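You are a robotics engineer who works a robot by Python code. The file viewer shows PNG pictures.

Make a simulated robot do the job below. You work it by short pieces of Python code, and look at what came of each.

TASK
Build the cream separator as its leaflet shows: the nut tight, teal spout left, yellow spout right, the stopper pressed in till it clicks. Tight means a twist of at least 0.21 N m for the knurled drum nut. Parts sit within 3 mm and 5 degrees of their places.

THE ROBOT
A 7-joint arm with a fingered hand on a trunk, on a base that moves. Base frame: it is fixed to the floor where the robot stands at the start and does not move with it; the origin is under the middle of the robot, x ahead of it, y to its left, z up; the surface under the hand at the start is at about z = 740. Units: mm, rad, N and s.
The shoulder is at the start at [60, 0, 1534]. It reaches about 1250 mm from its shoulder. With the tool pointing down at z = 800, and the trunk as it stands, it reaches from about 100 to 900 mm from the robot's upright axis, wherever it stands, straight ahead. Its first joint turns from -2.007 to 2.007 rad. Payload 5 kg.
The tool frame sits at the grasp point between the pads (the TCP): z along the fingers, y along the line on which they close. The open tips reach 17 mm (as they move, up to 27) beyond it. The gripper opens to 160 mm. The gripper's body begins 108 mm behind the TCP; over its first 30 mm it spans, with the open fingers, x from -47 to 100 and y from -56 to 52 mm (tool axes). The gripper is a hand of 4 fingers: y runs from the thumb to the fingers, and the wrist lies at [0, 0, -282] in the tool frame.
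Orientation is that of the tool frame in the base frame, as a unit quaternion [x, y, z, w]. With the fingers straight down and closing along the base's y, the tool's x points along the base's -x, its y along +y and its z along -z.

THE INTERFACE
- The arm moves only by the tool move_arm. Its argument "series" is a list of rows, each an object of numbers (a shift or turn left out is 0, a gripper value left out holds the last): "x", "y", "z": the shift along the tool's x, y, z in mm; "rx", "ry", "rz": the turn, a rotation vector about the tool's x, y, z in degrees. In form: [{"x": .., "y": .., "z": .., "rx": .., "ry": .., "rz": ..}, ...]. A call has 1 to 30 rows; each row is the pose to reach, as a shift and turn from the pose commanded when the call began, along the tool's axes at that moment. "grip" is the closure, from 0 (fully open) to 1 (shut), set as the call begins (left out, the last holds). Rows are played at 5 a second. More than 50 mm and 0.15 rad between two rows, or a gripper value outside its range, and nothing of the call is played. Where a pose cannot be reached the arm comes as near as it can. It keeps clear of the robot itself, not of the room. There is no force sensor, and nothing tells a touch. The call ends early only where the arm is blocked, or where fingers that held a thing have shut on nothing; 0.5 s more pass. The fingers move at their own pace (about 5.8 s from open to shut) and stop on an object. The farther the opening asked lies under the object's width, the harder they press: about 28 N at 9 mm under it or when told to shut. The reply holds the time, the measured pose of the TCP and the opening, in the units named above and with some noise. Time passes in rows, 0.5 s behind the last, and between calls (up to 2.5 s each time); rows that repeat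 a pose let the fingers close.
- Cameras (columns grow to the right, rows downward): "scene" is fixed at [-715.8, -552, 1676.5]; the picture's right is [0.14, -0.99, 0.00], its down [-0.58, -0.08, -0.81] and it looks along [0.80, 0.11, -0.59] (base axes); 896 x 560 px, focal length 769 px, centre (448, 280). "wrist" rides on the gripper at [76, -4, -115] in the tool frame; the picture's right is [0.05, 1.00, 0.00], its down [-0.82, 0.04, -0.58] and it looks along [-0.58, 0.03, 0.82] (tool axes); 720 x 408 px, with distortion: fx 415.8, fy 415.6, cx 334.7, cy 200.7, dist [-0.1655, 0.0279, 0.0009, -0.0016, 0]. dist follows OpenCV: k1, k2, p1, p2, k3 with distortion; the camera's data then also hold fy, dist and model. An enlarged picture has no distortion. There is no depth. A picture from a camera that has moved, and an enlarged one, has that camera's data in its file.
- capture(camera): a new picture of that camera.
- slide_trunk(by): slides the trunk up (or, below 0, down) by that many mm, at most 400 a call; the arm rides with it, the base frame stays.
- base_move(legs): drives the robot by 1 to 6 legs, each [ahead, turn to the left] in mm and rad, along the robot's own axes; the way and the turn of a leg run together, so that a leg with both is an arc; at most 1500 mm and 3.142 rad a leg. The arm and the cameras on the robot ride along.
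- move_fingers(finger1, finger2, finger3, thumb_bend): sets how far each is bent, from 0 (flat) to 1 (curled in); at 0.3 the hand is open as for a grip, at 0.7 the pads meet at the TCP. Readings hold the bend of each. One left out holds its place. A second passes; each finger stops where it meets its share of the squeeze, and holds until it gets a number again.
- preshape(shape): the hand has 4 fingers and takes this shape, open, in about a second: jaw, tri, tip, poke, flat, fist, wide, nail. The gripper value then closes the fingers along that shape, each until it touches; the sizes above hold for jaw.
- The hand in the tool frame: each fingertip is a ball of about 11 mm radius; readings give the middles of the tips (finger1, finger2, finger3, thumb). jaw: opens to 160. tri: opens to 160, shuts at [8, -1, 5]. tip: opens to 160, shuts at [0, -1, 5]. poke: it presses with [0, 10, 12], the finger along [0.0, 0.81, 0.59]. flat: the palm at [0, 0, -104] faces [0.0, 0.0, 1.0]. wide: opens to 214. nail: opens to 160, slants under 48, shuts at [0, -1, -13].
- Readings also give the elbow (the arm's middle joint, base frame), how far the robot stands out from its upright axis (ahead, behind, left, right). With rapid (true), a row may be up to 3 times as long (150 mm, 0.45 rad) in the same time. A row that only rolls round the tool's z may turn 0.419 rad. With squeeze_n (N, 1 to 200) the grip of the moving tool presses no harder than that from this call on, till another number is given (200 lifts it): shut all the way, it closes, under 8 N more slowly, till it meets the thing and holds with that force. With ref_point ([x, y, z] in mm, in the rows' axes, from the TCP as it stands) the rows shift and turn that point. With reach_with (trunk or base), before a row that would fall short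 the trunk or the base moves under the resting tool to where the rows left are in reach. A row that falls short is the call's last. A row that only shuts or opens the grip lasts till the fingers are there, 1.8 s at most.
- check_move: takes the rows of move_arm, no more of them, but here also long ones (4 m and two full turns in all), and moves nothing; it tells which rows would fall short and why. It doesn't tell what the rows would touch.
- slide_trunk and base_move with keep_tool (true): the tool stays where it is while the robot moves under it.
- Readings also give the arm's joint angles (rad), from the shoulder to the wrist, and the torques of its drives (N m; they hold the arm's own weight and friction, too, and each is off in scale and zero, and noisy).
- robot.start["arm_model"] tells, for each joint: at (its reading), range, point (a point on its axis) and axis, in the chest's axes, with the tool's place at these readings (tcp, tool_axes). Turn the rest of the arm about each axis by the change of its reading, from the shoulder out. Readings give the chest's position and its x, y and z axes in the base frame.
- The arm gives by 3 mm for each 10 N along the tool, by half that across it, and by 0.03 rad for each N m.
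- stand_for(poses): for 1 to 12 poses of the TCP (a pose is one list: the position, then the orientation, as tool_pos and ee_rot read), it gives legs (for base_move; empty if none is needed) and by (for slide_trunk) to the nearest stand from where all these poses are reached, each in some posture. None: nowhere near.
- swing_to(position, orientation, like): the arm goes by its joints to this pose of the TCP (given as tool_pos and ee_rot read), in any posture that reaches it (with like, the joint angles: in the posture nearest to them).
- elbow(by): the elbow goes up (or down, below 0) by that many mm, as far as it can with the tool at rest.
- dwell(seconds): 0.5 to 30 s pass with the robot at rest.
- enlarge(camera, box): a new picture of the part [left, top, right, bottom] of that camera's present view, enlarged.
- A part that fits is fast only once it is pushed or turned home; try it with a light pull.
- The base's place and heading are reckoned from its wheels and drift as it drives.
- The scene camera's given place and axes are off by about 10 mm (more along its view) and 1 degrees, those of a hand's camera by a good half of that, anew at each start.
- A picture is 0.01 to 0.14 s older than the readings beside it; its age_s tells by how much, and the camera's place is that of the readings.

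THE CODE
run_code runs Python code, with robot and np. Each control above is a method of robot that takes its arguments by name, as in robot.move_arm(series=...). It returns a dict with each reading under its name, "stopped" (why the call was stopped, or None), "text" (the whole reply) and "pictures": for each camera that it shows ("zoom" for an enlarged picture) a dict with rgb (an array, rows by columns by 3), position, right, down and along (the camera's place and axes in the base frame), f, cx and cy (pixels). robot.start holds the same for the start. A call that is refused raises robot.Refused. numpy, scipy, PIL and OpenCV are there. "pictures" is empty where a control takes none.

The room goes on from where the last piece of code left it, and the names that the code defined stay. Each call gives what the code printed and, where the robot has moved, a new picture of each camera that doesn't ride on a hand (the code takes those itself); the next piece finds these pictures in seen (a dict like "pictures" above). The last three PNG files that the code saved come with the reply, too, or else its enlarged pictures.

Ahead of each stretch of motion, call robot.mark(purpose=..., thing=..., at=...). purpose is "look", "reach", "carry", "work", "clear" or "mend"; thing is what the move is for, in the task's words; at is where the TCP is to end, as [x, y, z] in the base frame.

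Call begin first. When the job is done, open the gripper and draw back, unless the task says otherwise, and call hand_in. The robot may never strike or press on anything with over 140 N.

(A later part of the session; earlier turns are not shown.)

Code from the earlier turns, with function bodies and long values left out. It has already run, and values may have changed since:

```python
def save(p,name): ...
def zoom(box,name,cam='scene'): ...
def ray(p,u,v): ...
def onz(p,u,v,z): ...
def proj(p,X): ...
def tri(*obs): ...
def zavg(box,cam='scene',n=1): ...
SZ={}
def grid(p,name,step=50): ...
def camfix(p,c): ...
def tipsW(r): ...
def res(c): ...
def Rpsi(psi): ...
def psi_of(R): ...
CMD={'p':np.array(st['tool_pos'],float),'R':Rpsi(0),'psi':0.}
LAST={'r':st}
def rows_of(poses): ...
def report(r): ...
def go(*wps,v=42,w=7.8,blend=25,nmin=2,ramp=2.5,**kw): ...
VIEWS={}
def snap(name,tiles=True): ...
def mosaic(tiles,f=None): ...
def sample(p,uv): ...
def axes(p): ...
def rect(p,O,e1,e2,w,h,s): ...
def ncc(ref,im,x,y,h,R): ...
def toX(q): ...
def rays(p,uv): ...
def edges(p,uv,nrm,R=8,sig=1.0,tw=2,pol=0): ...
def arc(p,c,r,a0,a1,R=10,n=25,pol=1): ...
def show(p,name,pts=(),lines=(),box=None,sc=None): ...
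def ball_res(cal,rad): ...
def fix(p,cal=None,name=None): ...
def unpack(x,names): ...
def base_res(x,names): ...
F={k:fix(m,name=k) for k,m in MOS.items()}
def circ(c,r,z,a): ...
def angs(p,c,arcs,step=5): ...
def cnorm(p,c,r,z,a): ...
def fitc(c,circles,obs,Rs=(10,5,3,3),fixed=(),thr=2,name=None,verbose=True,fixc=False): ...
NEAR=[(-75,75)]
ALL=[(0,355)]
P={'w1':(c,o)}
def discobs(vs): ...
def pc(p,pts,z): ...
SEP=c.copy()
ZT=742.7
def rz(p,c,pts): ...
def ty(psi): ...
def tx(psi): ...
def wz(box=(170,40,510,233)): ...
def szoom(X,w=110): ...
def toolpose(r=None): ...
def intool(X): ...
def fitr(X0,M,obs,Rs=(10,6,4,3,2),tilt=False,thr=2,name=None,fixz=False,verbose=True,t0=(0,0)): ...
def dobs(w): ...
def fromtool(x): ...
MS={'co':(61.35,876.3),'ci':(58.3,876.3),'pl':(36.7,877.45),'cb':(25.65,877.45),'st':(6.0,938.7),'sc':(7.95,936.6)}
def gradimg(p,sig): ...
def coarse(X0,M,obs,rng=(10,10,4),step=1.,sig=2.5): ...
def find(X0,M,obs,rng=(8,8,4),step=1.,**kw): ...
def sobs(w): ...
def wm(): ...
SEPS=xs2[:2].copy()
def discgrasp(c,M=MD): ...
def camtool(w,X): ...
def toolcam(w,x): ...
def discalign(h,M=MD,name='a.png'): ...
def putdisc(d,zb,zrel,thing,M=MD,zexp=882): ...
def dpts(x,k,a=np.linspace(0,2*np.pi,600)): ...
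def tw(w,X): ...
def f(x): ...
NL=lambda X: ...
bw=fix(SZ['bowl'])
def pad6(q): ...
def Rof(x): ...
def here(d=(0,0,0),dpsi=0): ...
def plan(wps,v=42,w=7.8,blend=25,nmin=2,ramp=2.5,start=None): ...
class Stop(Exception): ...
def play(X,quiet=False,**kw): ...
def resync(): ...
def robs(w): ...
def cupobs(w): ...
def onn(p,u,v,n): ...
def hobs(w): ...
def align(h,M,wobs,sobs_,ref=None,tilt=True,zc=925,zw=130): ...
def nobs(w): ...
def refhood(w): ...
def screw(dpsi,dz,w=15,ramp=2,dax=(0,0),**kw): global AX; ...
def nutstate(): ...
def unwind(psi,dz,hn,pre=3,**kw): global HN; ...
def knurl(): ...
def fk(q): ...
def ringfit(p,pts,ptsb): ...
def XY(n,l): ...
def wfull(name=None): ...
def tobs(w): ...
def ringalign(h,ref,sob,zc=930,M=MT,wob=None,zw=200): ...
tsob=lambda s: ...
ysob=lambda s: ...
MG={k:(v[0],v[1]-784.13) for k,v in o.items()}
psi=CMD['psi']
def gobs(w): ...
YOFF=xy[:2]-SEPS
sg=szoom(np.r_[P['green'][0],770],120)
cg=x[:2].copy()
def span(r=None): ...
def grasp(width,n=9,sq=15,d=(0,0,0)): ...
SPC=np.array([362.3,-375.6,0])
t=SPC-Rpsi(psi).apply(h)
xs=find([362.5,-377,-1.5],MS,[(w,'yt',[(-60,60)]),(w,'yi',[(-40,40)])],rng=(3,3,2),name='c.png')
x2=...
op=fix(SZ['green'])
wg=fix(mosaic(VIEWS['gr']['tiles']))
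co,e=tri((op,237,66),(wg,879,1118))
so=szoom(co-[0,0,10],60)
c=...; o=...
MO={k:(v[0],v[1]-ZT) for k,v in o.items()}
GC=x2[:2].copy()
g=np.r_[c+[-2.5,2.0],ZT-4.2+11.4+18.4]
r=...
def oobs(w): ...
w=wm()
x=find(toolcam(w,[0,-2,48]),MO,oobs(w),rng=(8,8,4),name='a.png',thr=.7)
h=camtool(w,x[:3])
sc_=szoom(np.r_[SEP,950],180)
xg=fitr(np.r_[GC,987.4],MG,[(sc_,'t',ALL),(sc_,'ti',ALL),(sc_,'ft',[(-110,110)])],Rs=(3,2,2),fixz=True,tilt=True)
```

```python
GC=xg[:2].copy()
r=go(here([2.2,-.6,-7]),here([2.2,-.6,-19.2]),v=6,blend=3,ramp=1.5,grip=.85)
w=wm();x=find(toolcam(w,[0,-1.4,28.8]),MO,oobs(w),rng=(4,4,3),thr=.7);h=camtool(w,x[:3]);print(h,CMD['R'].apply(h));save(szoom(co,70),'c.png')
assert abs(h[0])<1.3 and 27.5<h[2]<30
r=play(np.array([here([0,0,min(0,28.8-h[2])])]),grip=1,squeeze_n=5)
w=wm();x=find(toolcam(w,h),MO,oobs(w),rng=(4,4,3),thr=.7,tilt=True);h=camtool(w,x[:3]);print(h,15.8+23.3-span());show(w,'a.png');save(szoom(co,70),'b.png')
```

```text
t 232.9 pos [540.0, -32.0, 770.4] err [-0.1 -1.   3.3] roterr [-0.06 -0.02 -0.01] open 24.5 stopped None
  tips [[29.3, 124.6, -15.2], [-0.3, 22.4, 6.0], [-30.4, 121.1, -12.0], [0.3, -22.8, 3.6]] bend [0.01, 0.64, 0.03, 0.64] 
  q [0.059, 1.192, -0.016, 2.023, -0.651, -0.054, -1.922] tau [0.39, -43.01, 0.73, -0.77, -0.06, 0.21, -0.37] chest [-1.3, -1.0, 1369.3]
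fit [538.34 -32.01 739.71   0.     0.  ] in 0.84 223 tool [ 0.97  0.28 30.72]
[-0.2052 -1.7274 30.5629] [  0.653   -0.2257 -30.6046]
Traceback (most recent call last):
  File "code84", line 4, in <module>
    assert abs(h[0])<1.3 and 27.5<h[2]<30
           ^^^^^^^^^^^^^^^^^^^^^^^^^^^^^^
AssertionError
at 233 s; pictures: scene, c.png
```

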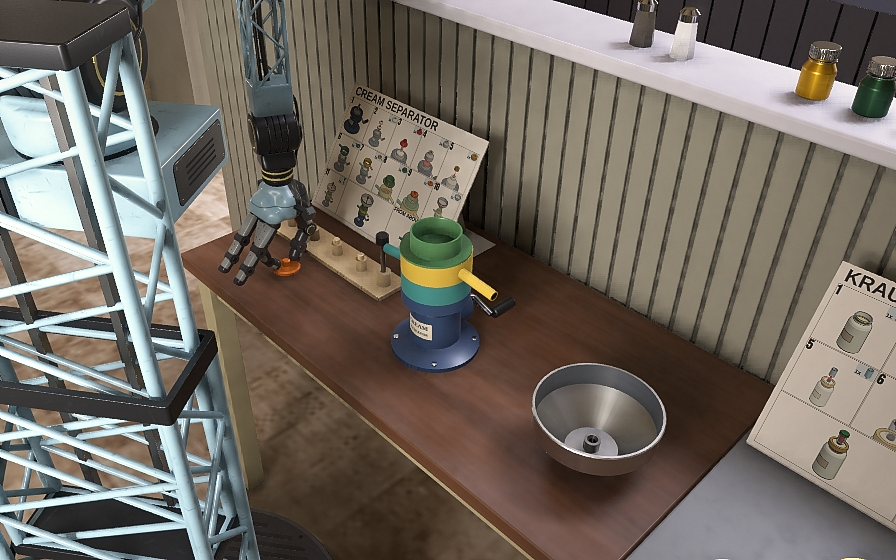

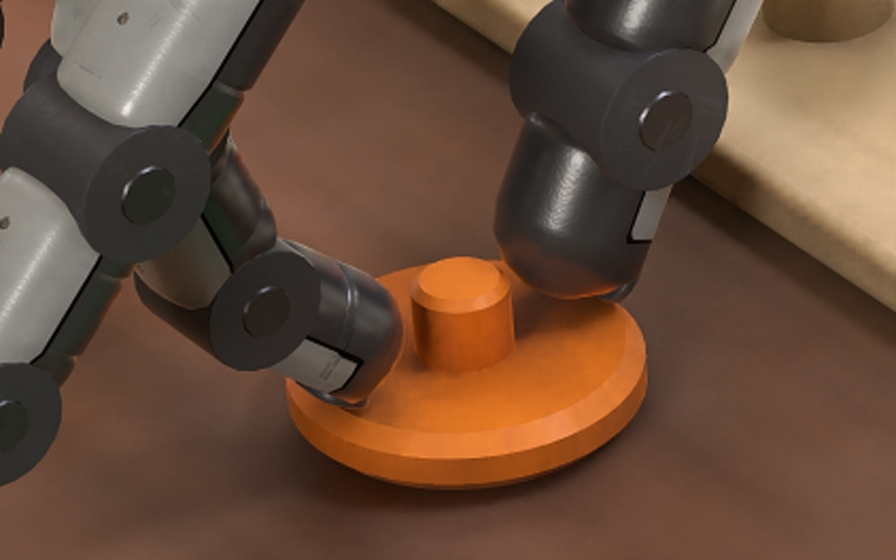

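```python
r=play(np.array([here([0,0,-1.0])]*6),grip=1,squeeze_n=5)
w=wm();x=find(toolcam(w,h),MO,oobs(w),rng=(4,4,3),thr=.7,tilt=True);h=camtool(w,x[:3]);print(h,15.8+23.3-span());show(w,'a.png');save(szoom(co,70),'b.png')
```

```text
t 235.2 pos [539.9, -32.0, 770.5] err [-0.2 -1.   4.4] roterr [-0.01 -0.12 -0.01] open 10.1 stopped None
  tips [[30.0, 99.4, 2.0], [0.2, 17.5, 7.1], [-30.4, 99.9, 2.5], [0.1, -17.3, 3.3]] bend [0.23, 0.67, 0.23, 0.67] 
  q [0.056, 1.192, -0.019, 2.025, -0.649, -0.058, -1.922] tau [0.78, -40.62, -0.19, -0.19, -0.1, 0.28, -0.3] chest [-1.6, -0.9, 1369.3]
fit [537.32 -30.44 739.76  -0.09   0.33] in 0.94 228 tool [ 0.31  1.99 30.82]
[ 0.1947 -0.1903 31.0869] 4.093000699860042
at 235 s; pictures: scene, a.png, b.png
```

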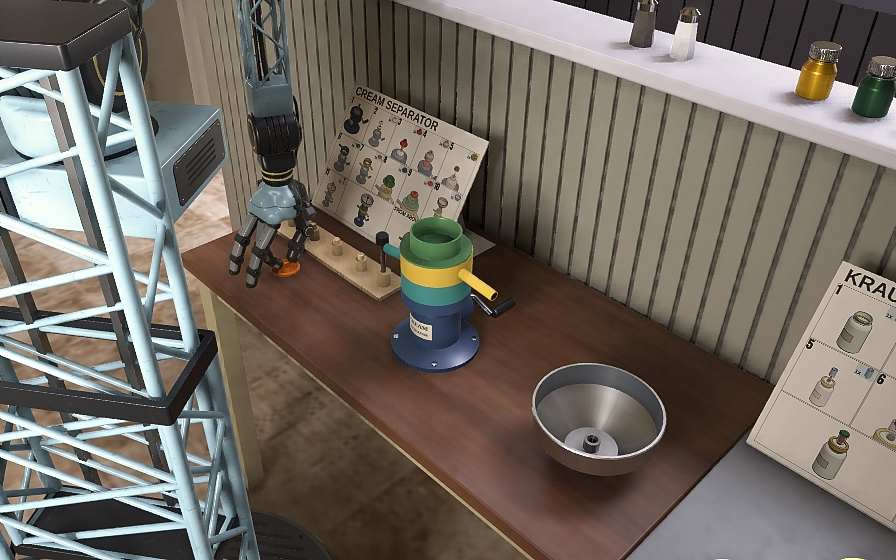

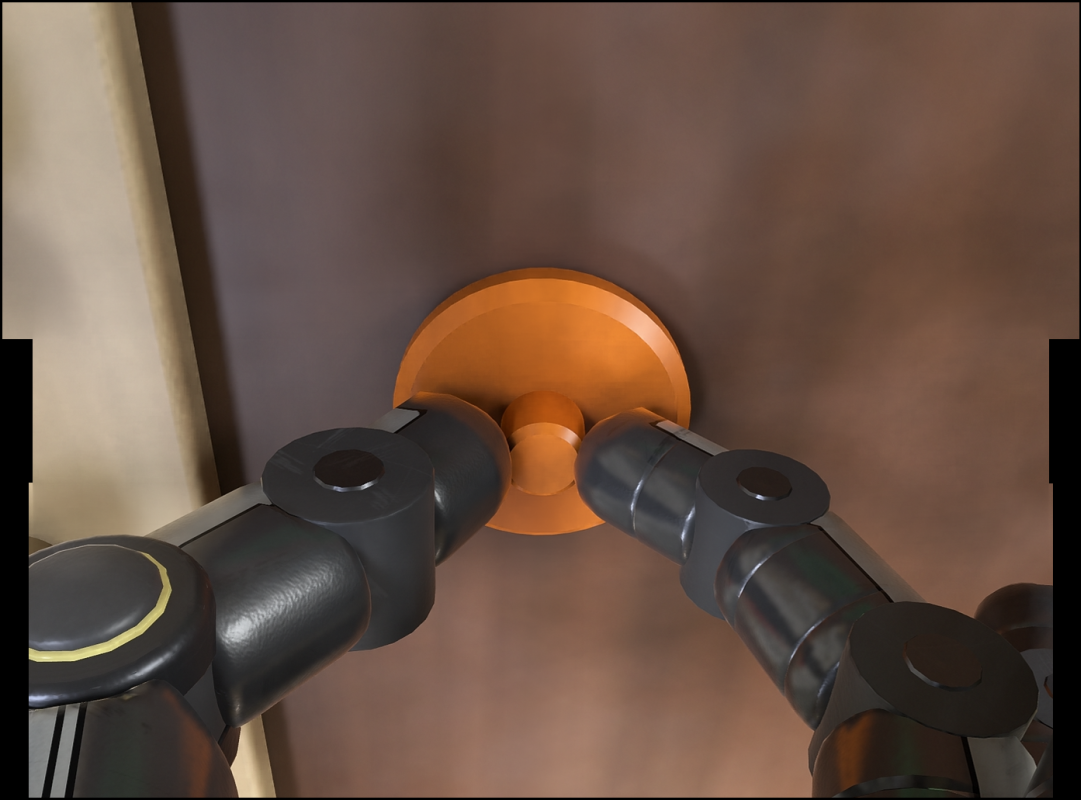

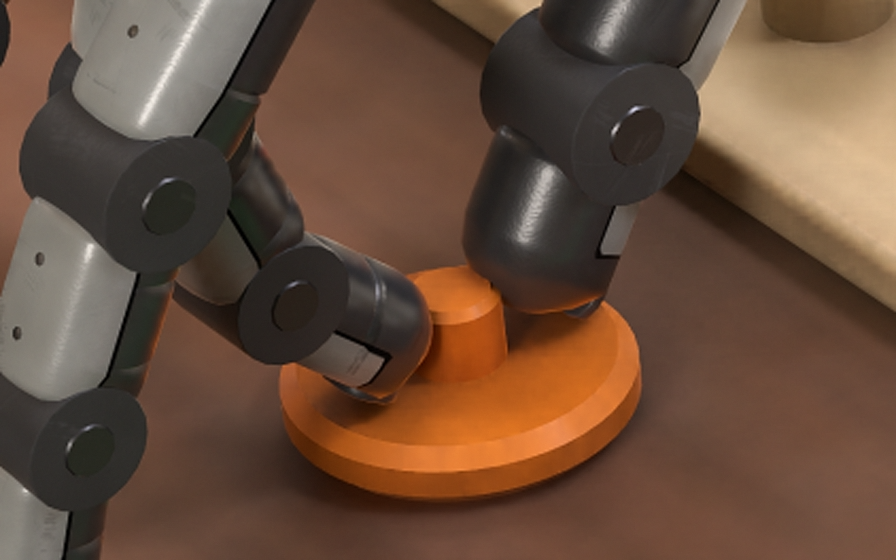

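```python
robot.mark(purpose='carry',thing='orange float',at=[361,-375,984])
r=go(here([0,0,26]),v=6,ramp=3)
w=wm();x=find(toolcam(w,h),MO,oobs(w),rng=(4,4,4),thr=.7,tilt=True);h2=camtool(w,x[:3]);print(h2,15.8+23.3-span());show(w,'a.png');save(szoom(co+[0,0,10],80),'b.png')
```

```text
t 236.9 pos [540.4, -30.9, 793.7] err [0.3 0.1 1.6] roterr [-0.01  0.14 -0.01] open 8.8 stopped None
  tips [[30.0, 99.4, 2.0], [0.4, 15.7, 7.0], [-30.4, 99.9, 2.5], [0.1, -18.1, 3.8]] bend [0.23, 0.67, 0.23, 0.68] 
  q [0.075, 1.143, -0.002, 2.054, -0.661, -0.031, -1.92] tau [0.48, -43.04, 1.02, -0.55, -0.07, 0.12, -0.41] chest [-1.3, -0.9, 1369.3]
fit [538.19 -29.03 761.98   1.59   2.71] in 0.94 230 tool [-0.25  1.72 31.81]
[ 0.0807 -0.2304 31.5467] 5.147533226582787
at 237 s; pictures: scene, a.png, b.png
```

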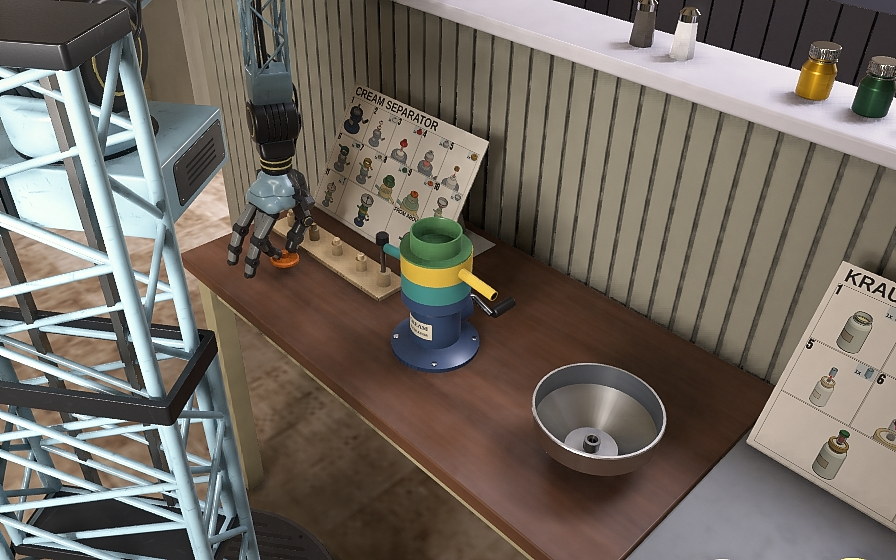

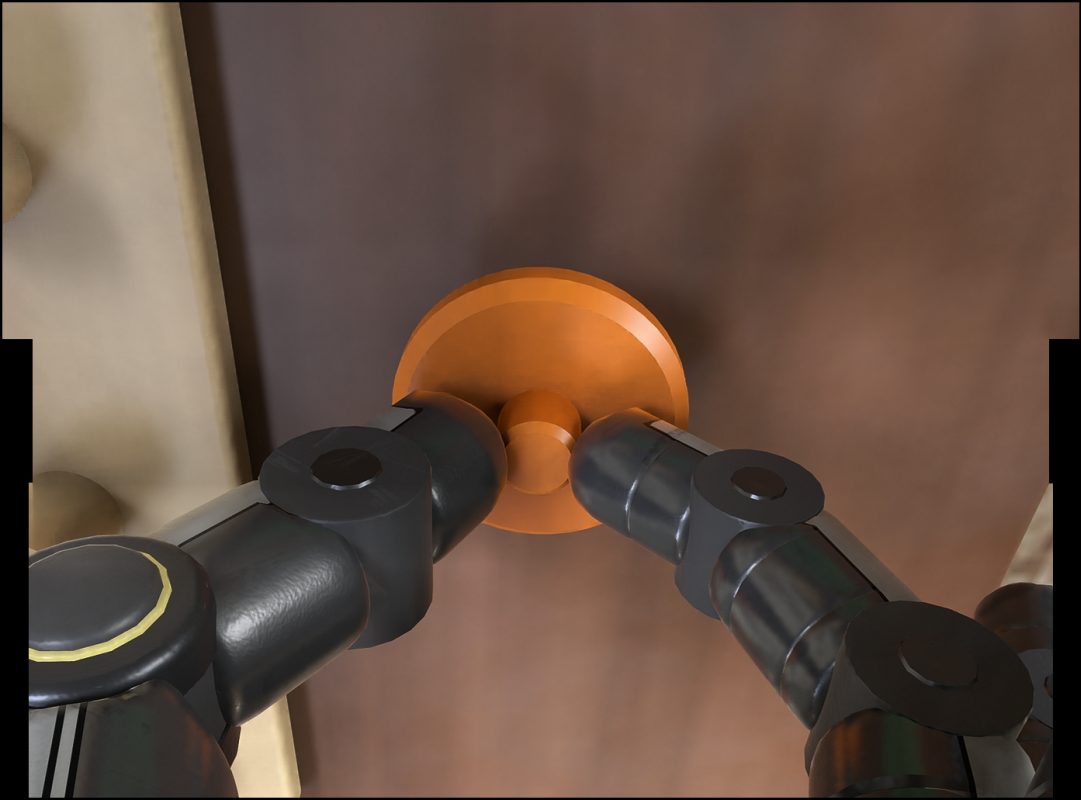

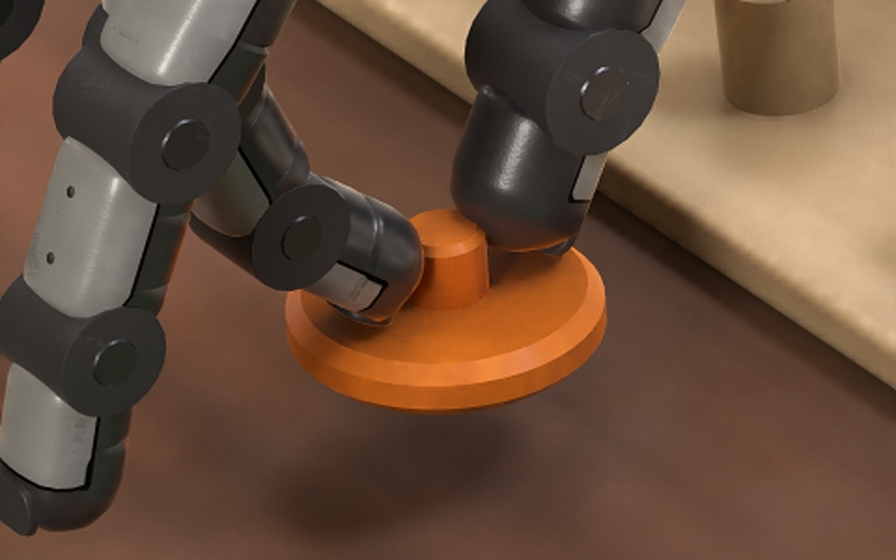

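```python
h=h2;SPC=np.array([362.0,-375.8,0]);t=SPC-Rpsi(psi).apply(h)
r=go(here([-8,-15,235]),(t[0]+2,t[1]+6,1050,psi),(t[0],t[1],993,psi),blend=[100,25],ramp=4,v=36)
w=wfull();show(w,'a.png',sc=.45);sc_=szoom(np.r_[SEP,975],130);save(sc_,'b.png')
MS.update(gt=(43.58,987.4),gi=(40.48,987.4),gf=(61.44,955.75))
def gref(w): return [(w,'gt',[(-60,60),(130,230)]),(w,'gi',[(-60,60),(130,230)]),(w,'gf',[(-50,50)])]
def ostate():
    x=find(toolcam(w,h),MO,oobs(w)[:4],rng=(4,4,3),thr=.7,tilt=True,name='c.png');hh=camtool(w,x[:3])
    xs=find([361,-376,-1],MS,gref(w),rng=(4,4,3));print(hh,'to chamber centre',xs[:2]-x[:2],'bottom',x[2]-xs[2]);return hh,xs[:2]-x[:2],x[2]-xs[2]
h,d,zb=ostate()
```

```text
t 241.6 pos [362.0, -375.3, 996.1] err [0.1 0.3 3.1] roterr [0.   0.   0.19] open 11.8 stopped None
  tips [[30.0, 99.4, 2.0], [0.4, 15.7, 7.0], [-30.4, 99.9, 2.5], [-0.2, -17.7, 2.3]] bend [0.23, 0.67, 0.23, 0.67] 
  q [1.147, 0.731, 0.286, 2.253, -0.82, 0.26, -2.639] tau [0.59, -37.35, 3.67, -4.21, -0.25, 0.16, -0.31] chest [0.1, -0.5, 1370.4]
fit [ 362.41 -376.6   964.47   -0.47   -1.17] in 0.94 200 tool [ 0.81 -1.1  31.63]
fit [ 361.65 -375.48   -0.67    0.      0.  ] in 0.88 123 tool [  0.35   0.18 996.77]
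[-0.0692 -1.0389 30.6597] to chamber centre [-0.7572  1.1222] bottom 965.1448827435439
at 242 s; pictures: scene, a.png, b.png, c.png
```

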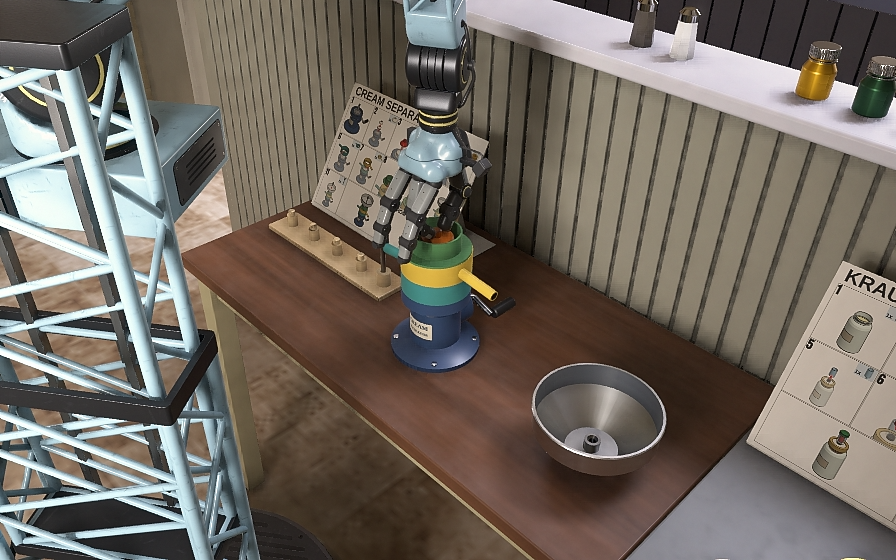

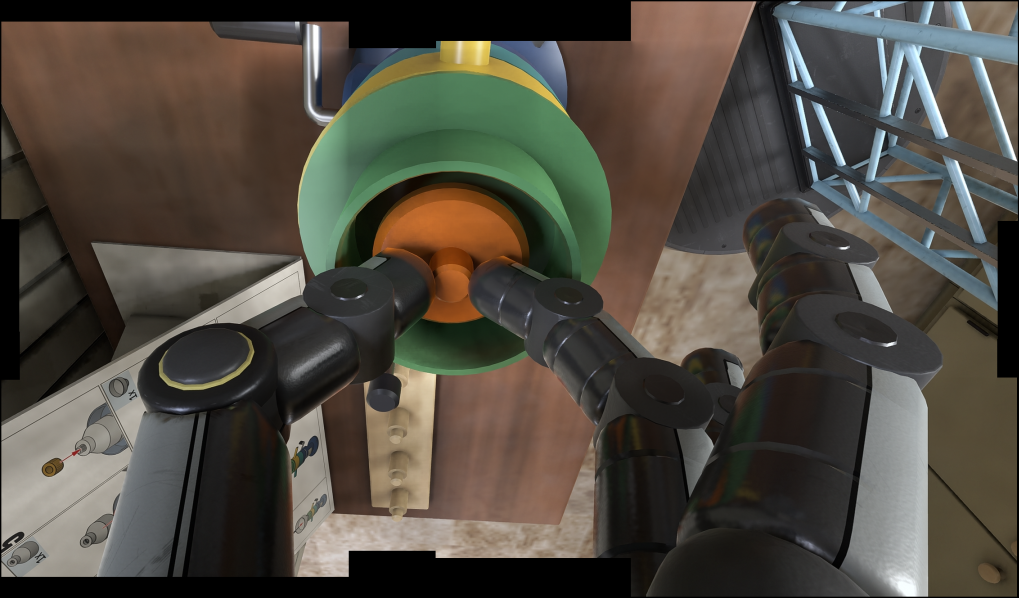

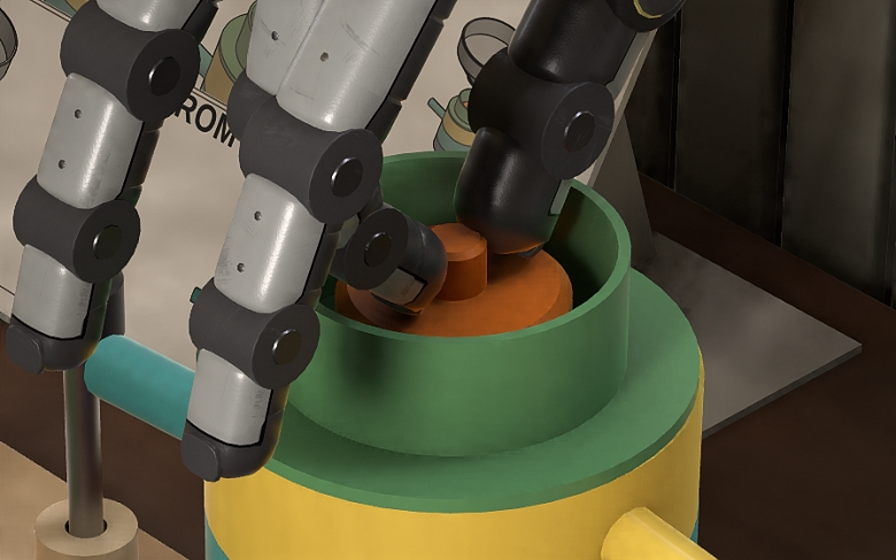

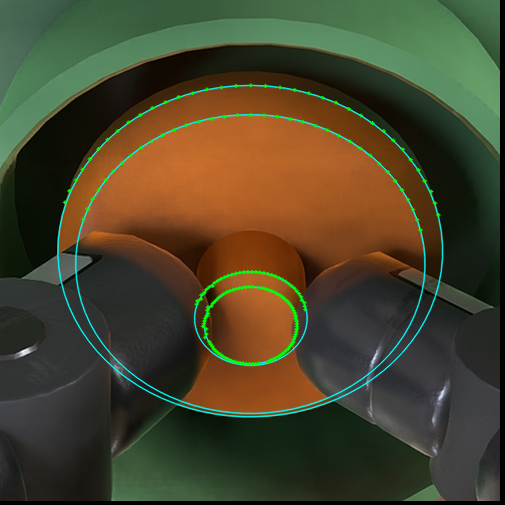

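```python
c_,o_=fitc(cg,{'f':[40.4,751.5]},[(wg,'f',[(95,265)]),(sg,'f',[(140,220)])],Rs=(6,4,3,2),fixc=True,thr=.5)
zf=987.4-784.13+o_['f'][1];print(zf)
r=go(here([-.35,.7,-4]),here([-.35,.7,zf-zb-.3]),v=3.5,blend=2,ramp=1.5)
w=wfull();show(w,'a.png',sc=.45);sc_=szoom(np.r_[SEP,975],130);save(sc_,'b.png')
h,d,zb=ostate()
```

```text
c [ 441.83 -134.79] {'f': [39.49, 752.53]} med 0.24 in 0.91
955.798406524302
t 242.6 pos [362.2, -376.5, 986.7] err [ 0.7 -1.6  3.3] roterr [0.1  0.05 0.19] open 11.9 stopped None
  tips [[30.0, 99.4, 2.0], [-0.4, 16.5, 6.3], [-30.4, 99.9, 2.5], [-0.2, -17.7, 2.3]] bend [0.23, 0.67, 0.23, 0.67] 
  q [1.126, 0.747, 0.262, 2.25, -0.833, 0.241, -2.623] tau [1.66, -36.24, 3.43, -3.68, 0.01, 0.3, -0.51] chest [0.4, -0.7, 1370.4]
fit [ 362.02 -376.14  955.71   -0.36   -1.19] in 0.87 203 tool [-0.15  0.3  30.99]
fit [ 360.95 -375.29   -0.76    0.      0.  ] in 0.88 128 tool [  0.66  -0.04 987.47]
[-0.0605 -1.0827 30.4286] to chamber centre [-1.0718  0.8529] bottom 956.4704743776523
at 243 s; pictures: scene, a.png, b.png, c.png
```

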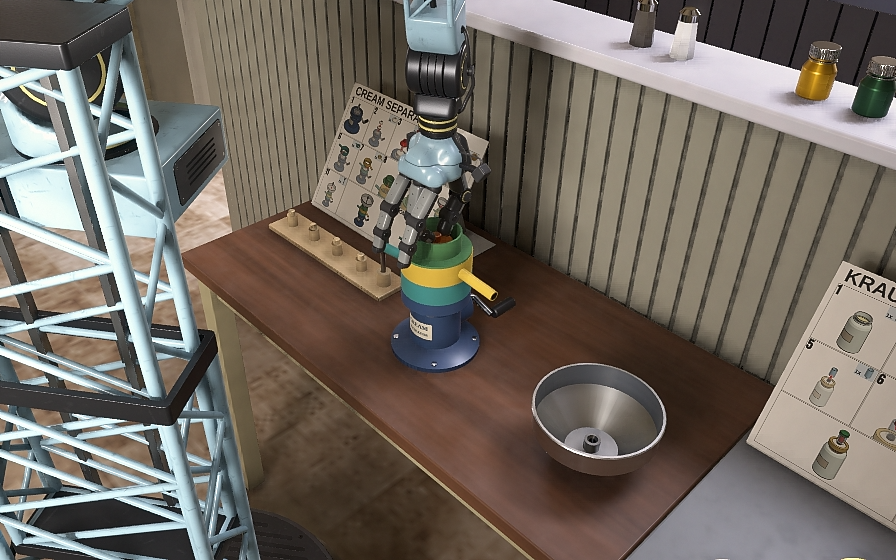

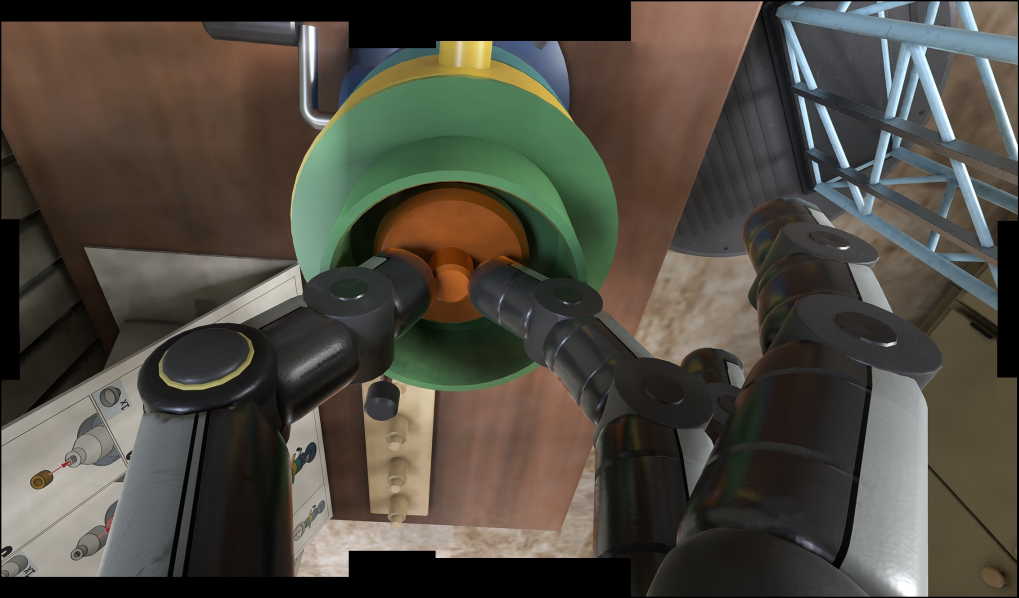

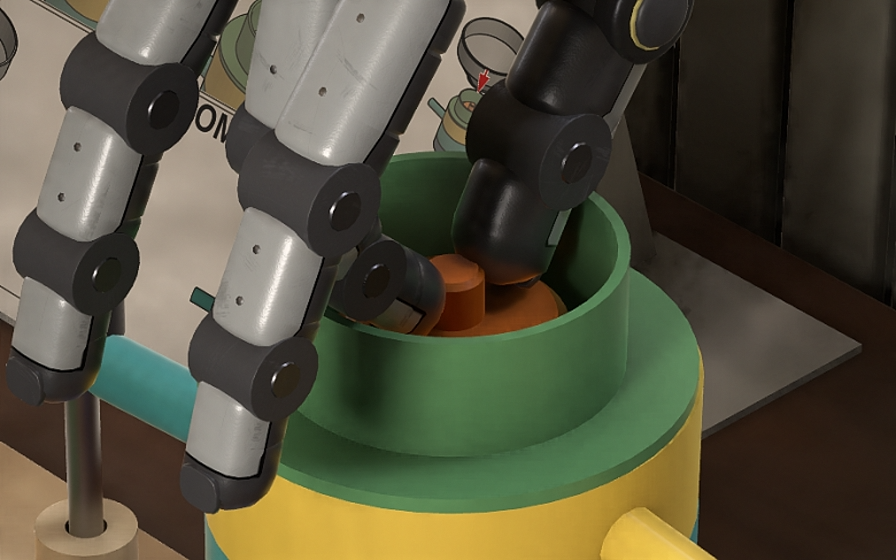

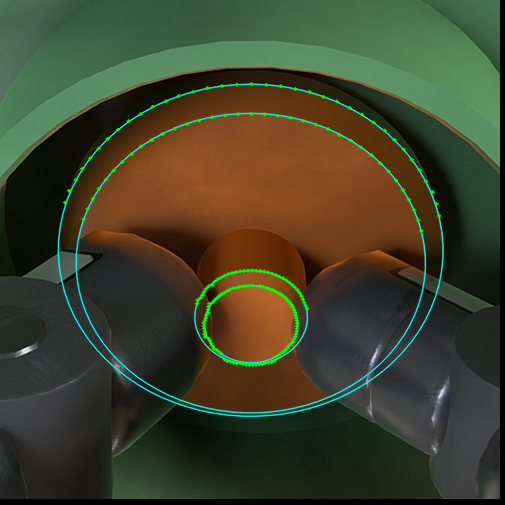

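```python
robot.mark(purpose='clear',thing='orange float',at=[361,-375,1030])
a=here([-.3,.3,0])
X=np.vstack([[a+[0,0,z,0,0,0] for z in(0,.4,1.,2.)],plan([a+[0,0,46,0,0,0]],start=a+[0,0,2,0,0,0],v=16)])
r=play(X,grip=.86)
w=wfull('fl');show(w,'a.png',sc=.5);sc_=szoom(np.r_[SEP,975],130);save(sc_,'b.png')
h=h+[0,0,46];h,d,zb=ostate()
xg=fitr(np.r_[GC,987.4],MG,[(sc_,'t',[(0,120)]),(sc_,'ti',[(0,120)]),(sc_,'ft',[(-60,110)])],Rs=(3,2,2),fixz=True)
print(tri((bw,414,375),(F['s1'],960,1020)))
wb=F['s1'];show(wb,'c.png',box=[700,890,1220,1260])
```

```text
t 245.5 pos [361.6, -375.4, 1031.9] err [ 0.4 -0.8  2.5] roterr [0.   0.   0.09] open 22.3 stopped None
  tips [[29.6, 122.4, -12.3], [-0.4, 22.0, 5.7], [-29.8, 123.6, -14.5], [-0.7, -24.3, 4.2]] bend [0.03, 0.64, 0.02, 0.65] 
  q [1.222, 0.665, 0.375, 2.269, -0.773, 0.332, -2.686] tau [1.73, -35.32, 4.37, -6.12, -0.02, 0.2, -0.38] chest [0.3, -0.6, 1370.4]
fit [ 361.86 -374.56  955.19    0.09   -0.1 ] in 0.98 204 tool [-0.83  0.29 76.71]
fit [ 359.74 -373.52   -0.27    0.      0.  ] in 0.92 118 tool [  -0.42    2.62 1032.17]
[-0.5983 -0.4092 75.8929] to chamber centre [-2.1213  1.0459] bottom 955.4596641049391
fit [ 364.9  -372.87  987.4     0.      0.  ] in 0.93 75 tool [-3.99 -1.16 44.5 ]
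(array([ 150.6085, -659.6838,  773.9877]), [np.float64(0.2869138295778392), np.float64(0.28691382957790434)])
at 246 s; pictures: scene, a.png, b.png, c.png
```

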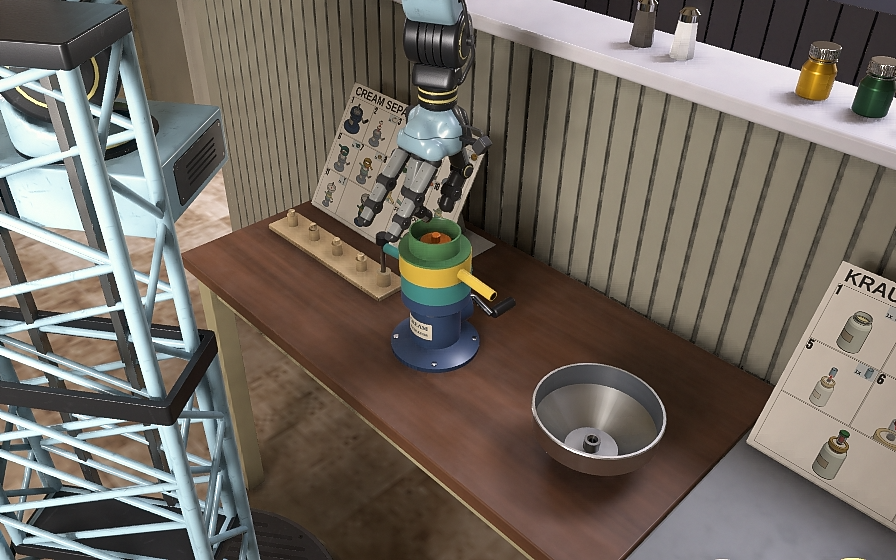

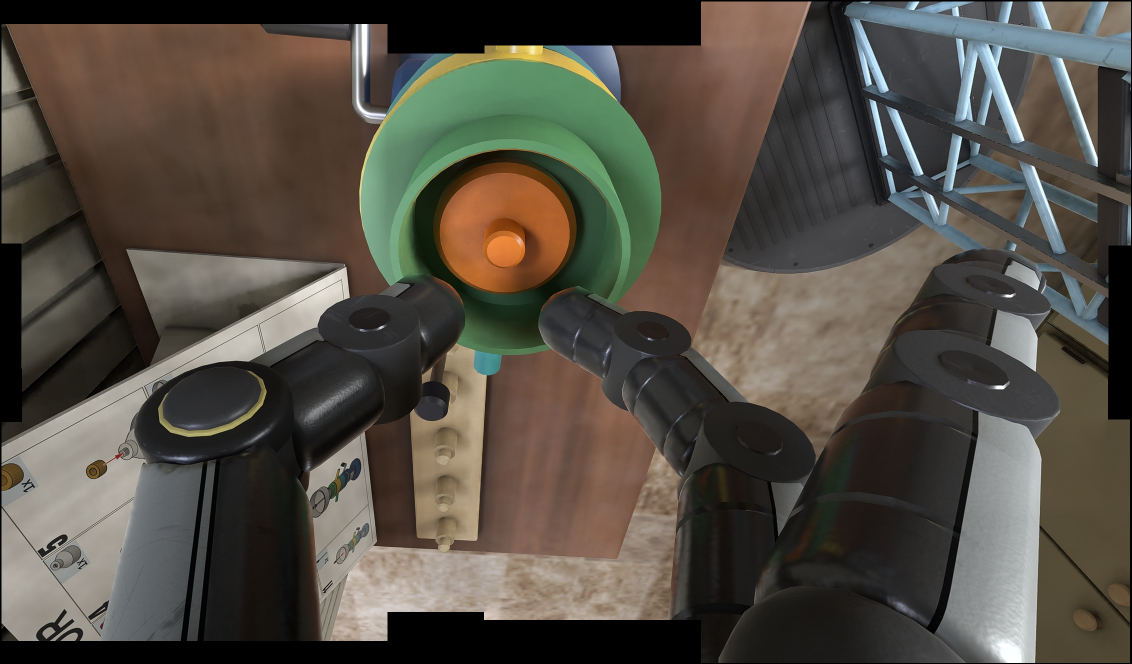

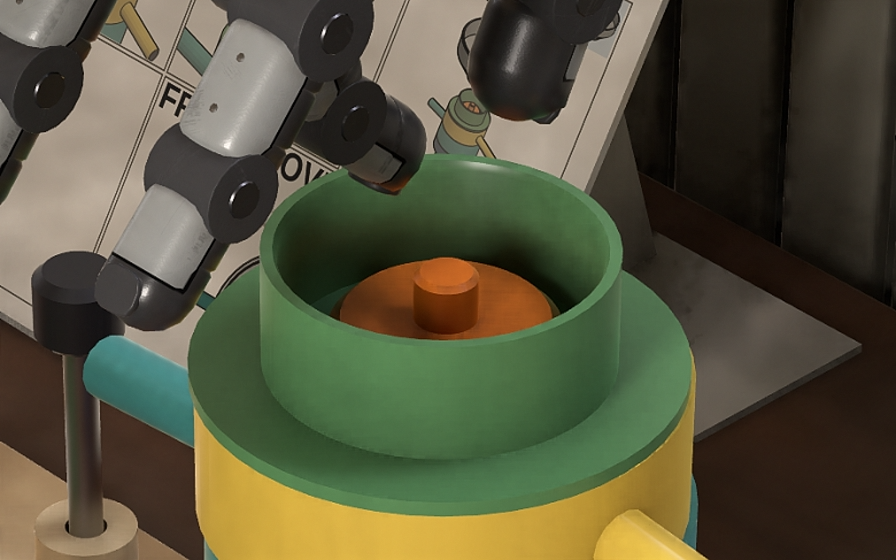

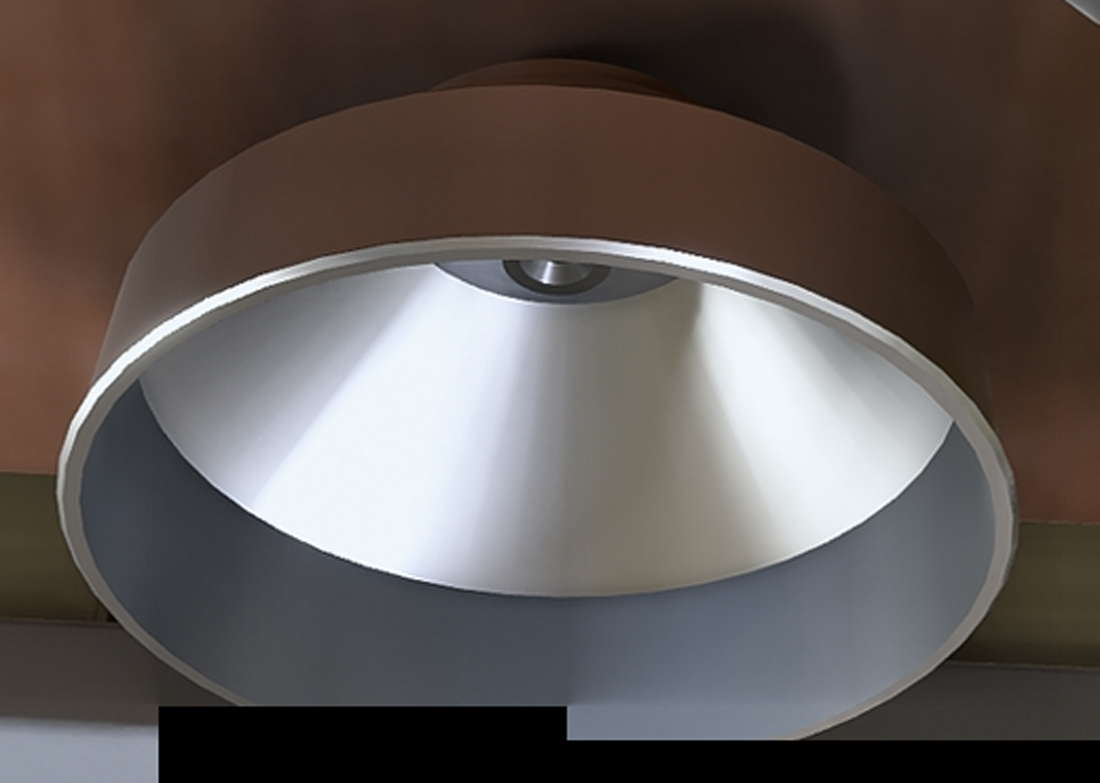

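```python
def stack(name='a.png',top=True):
    s=fix(zavg([362,205,522,325],n=4));save(s,name);out={}
    M={'o':(61.35,0)}
    for n,z,arc_ in(('blue/teal',876.4,[(-70,70)]),('yellow bottom',914.0,[(-75,35)])):
        out[n]=find(np.r_[SEPS,z],M,[(s,'o',arc_)],rng=(4,4,0),step=.5,Rs=(3,2,2),fixz=True,verbose=False)[:2]-SEPS
    out['green']=find(np.r_[SEPS,987.4],MG,([(s,'t',[(-120,120)]),(s,'ti',[(-120,120)])] if top else [])+[(s,'ft',[(-80,80)]),(s,'fb',[(-70,70)])],rng=(4,4,0),step=.5,Rs=(3,2,2),fixz=True,verbose=False)[:2]-SEPS
    if top: out['float']=find(np.r_[SEPS,955.75],MO,[(s,'kt',ALL),(s,'kc',NEAR),(s,'dt',[(120,240)])],rng=(4,4,0),step=.5,Rs=(3,2,2),fixz=True,verbose=False,thr=.7)[:2]-SEPS
    for k,v_ in out.items(): print(k,v_.round(2),np.linalg.norm(v_).round(2))
    return s,out
s,out=stack()
c,o=fitc([150.6,-659.7],{'ri':rz(bw,[150.6,-659.7],[(156,210),(390,42),(733,275),(510,454)]),'ro':rz(bw,[150.6,-659.7],[(141,225),(510,468),(746,285),(300,428)]),'k':rz(bw,[150.6,-659.7],[(165,243),(385,128),(703,355),(600,200)]),'f':rz(bw,[150.6,-659.7],[(289,390),(390,324),(528,430),(470,350)]),'bt':rz(bw,[150.6,-659.7],[(377,373),(412,349),(452,382),(417,406)]),'bi':rz(bw,[150.6,-659.7],[(389,375),(413,358),(440,380),(416,396)])},[(bw,'ri',ALL),(bw,'ro',NEAR),(bw,'k',[(100,260)]),(bw,'f',[(100,260)]),(bw,'bt',ALL),(bw,'bi',ALL),(wb,'ri',[(-130,130)]),(wb,'k',[(110,250)]),(wb,'ro',NEAR)],Rs=(3,2,2),name='b.png')
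P['bowl']=(c,o);print('outer knee',rz(bw,c,[(143,320),(300,495),(705,430),(490,541)]),'hole',rz(bw,c,[(398,382),(412,372),(428,386)]))
k_=520/1100
print('foot',rz(wb,c,np.array([(440,85),(555,58),(685,97),(500,64),(620,69)])*k_+[700,890]))
```

```text
blue/teal [-0.25 -0.27] 0.37
yellow bottom [-1.38  1.59] 2.1
green [-2.39  2.57] 3.52
float [-0.85  1.46] 1.69
c [ 150.83 -659.79] {'ri': [95.21, 841.71], 'ro': [100.36, 840.34], 'k': [92.86, 802.09], 'f': [41.47, 754.82], 'bt': [12.86, 772.55], 'bi': [8.59, 772.66]} med 0.14 in 0.92
outer knee [ 97.88 804.61] hole [  5.18 769.39]
foot [ 42.35 745.92]
at 246 s; pictures: a.png, b.png
```

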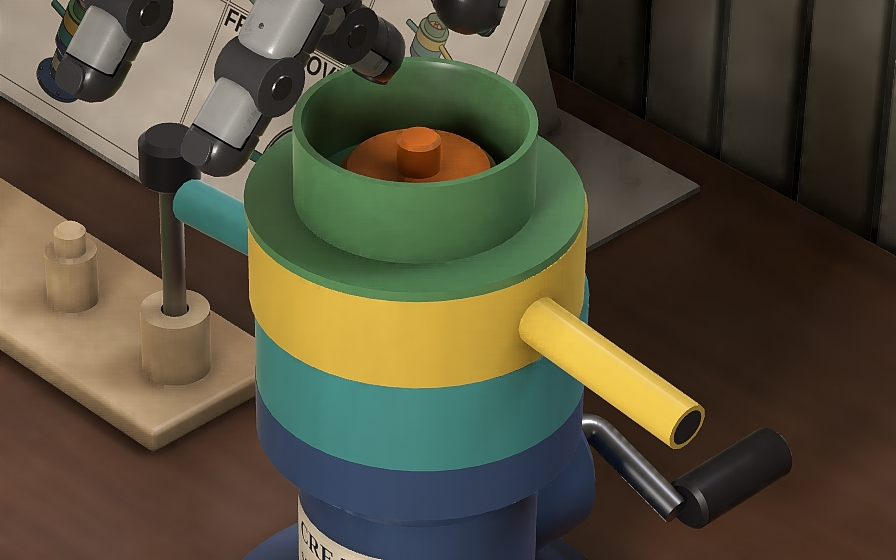

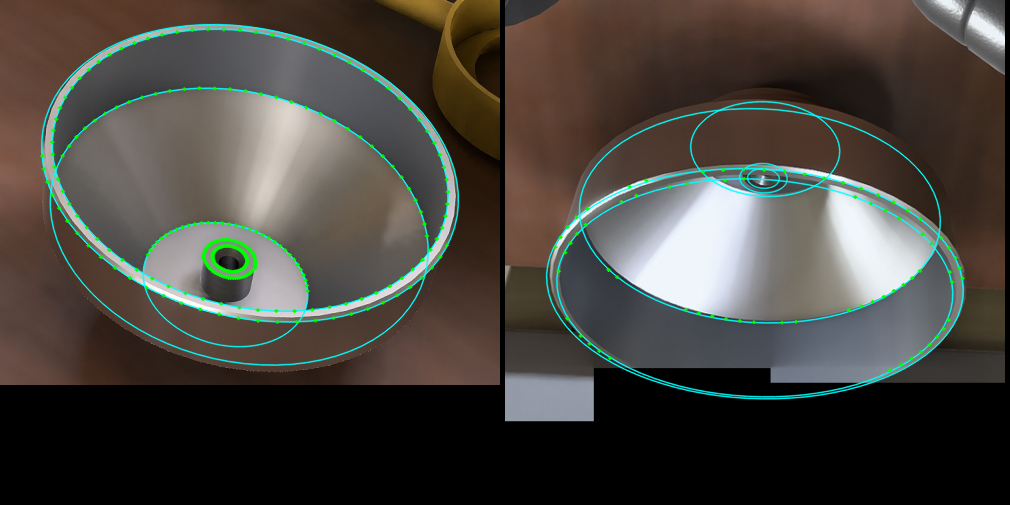

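```python
SPC=np.array([362.0,-375.7,0]);psi=41.
robot.mark(purpose='mend',thing='yellow spout',at=[368,-383,938])
r=robot.preshape(shape='jaw');LAST['r']=r
t=SPC-ty(psi)*1.0
r=go((t[0],t[1],1000,psi),(t[0],t[1],939,psi),v=22,blend=15,grip=.13)
def ygap():
    w=wfull();show(w,'b.png',sc=.45)
    xs=find(np.r_[np.array([361.8,-376.3])+out['green'],-1],MS,gref(w),rng=(4,4,3),verbose=False)
    c=camtool(w,np.r_[xs[:2]-out['green']+out['yellow bottom'],935+xs[2]]);f2=np.array(LAST['r']['fingertips'][1]);print('yellow centre in tool',c,'gap',np.linalg.norm((f2-c)[:2])-61.35-11.1);return np.linalg.norm((f2-c)[:2])-72.45
gap=ygap();save(szoom(np.r_[SEP,950],180),'c.png')
```

```text
t 248.3 pos [362.2, -377.6, 941.2] err [-0.5 -1.1  2.2] roterr [ 0.15 -0.07  0.22] open 140.3 stopped None
  tips [[30.8, 79.6, 6.5], [-0.6, 80.2, 6.7], [-30.4, 80.4, 8.6], [0.2, -81.2, 5.3]] bend [0.35, 0.35, 0.35, 0.35] 
  q [1.014, 0.833, 0.131, 2.22, -0.796, 0.134, -2.424] tau [0.28, -38.99, 2.05, -2.73, -0.16, 0.12, -0.36] chest [0.2, -0.9, 1370.4]
yellow centre in tool [-0.5891  2.4026  6.9288] gap 5.347359510177755
at 248 s; pictures: scene, b.png, c.png
```

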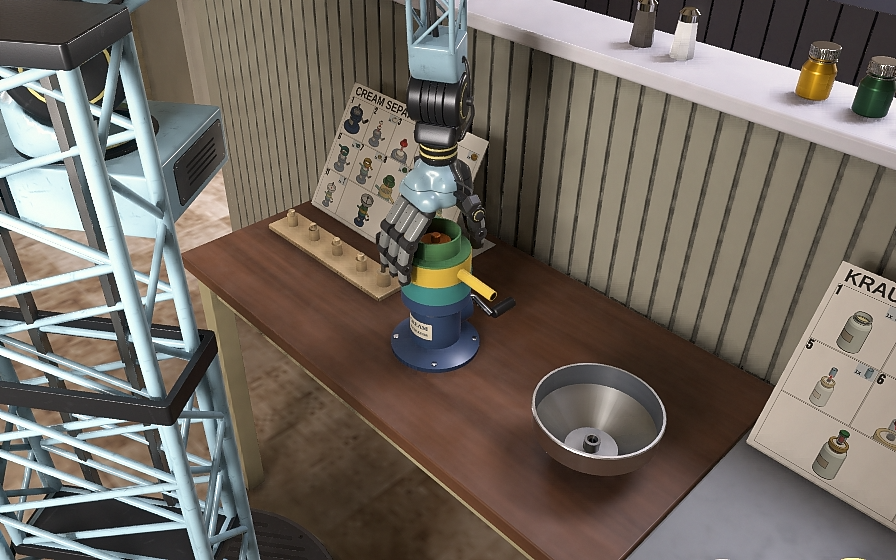

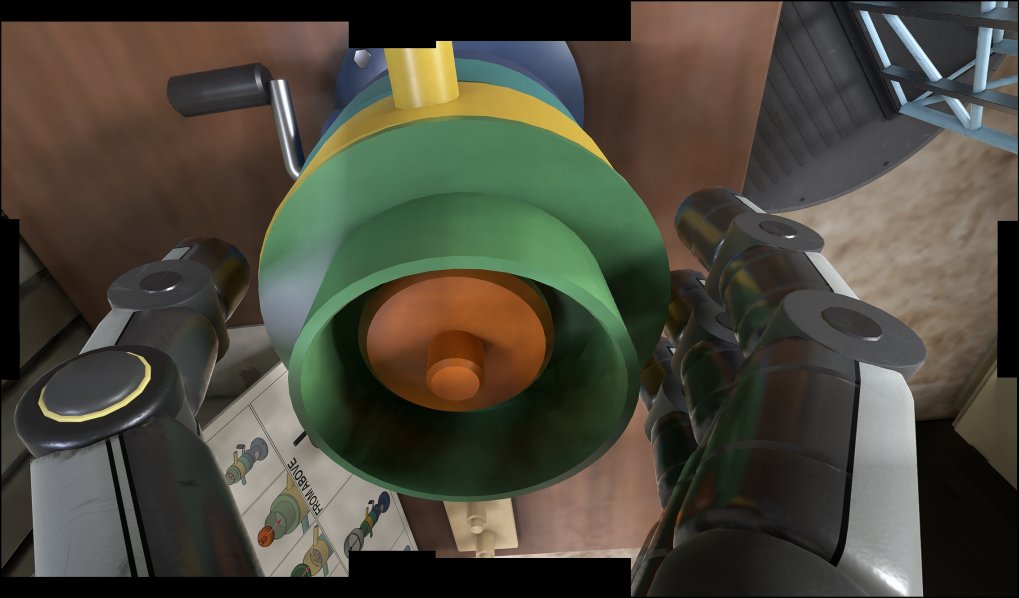

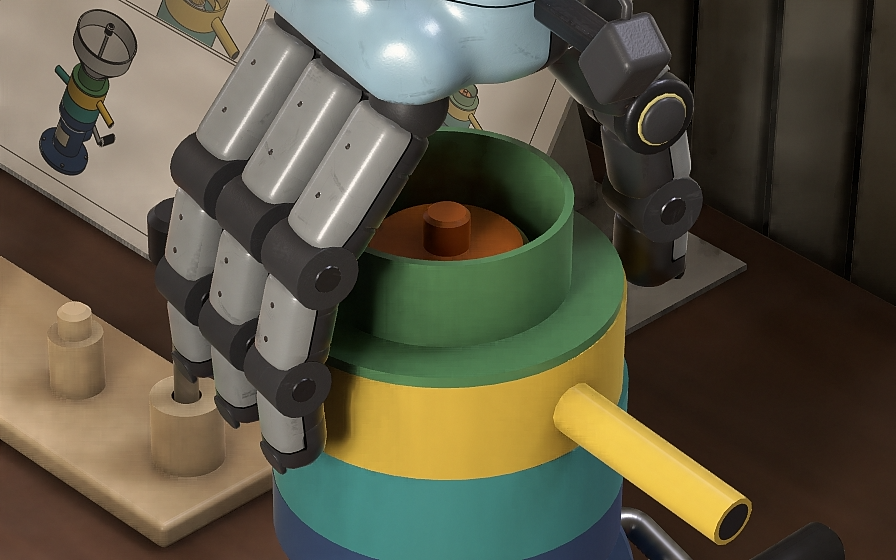

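```python
def stack(name='a.png',top=True,a0=-70):
    s=fix(zavg([362,205,522,325],n=4));save(s,name);out={}
    M={'o':(61.35,0)};kw=dict(rng=(4,4,0),step=.5,Rs=(3,2,2),fixz=True,verbose=False)
    for n,z,arc_ in(('blue/teal',876.4,[(a0,70)]),('yellow bottom',914.0,[(a0,35),(65,85)])):
        out[n]=find(np.r_[SEPS,z],M,[(s,'o',arc_)],**kw)[:2]-SEPS
    out['green']=find(np.r_[SEPS,987.4],MG,([(s,'t',[(a0,120)]),(s,'ti',[(a0,120)])] if top else [])+[(s,'ft',[(a0,80)]),(s,'fb',[(a0,70)])],**kw)[:2]-SEPS
    if top: out['float']=find(np.r_[SEPS,955.75],MO,[(s,'kt',ALL),(s,'kc',NEAR),(s,'dt',[(120,240)])],thr=.7,**kw)[:2]-SEPS
    for k,v_ in out.items(): print(k,v_.round(2),np.linalg.norm(v_).round(2))
    return s,out
r=go(here(-ty(psi)*(gap+2.5)),v=2,ramp=1.5)
s,out=stack(a0=-25)
```

```text
t 249.8 pos [368.1, -383.6, 941.9] err [ 0.3 -1.2  2.9] roterr [ 0.15 -0.07  0.22] open 138.3 stopped None
  tips [[30.5, 80.3, 6.1], [-0.6, 81.2, 5.2], [-30.2, 79.8, 5.3], [0.1, -81.5, 4.2]] bend [0.35, 0.35, 0.35, 0.35] 
  q [1.03, 0.836, 0.15, 2.201, -0.792, 0.155, -2.431] tau [1.14, -39.4, 2.51, -3.5, -0.13, 0.19, -0.42] chest [0.2, -0.6, 1370.4]
blue/teal [-0.06 -0.68] 0.69
yellow bottom [-0.06 -0.57] 0.58
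green [-1.12  0.58] 1.26
float [ 0.25 -0.45] 0.51
at 250 s; pictures: scene, a.png
```

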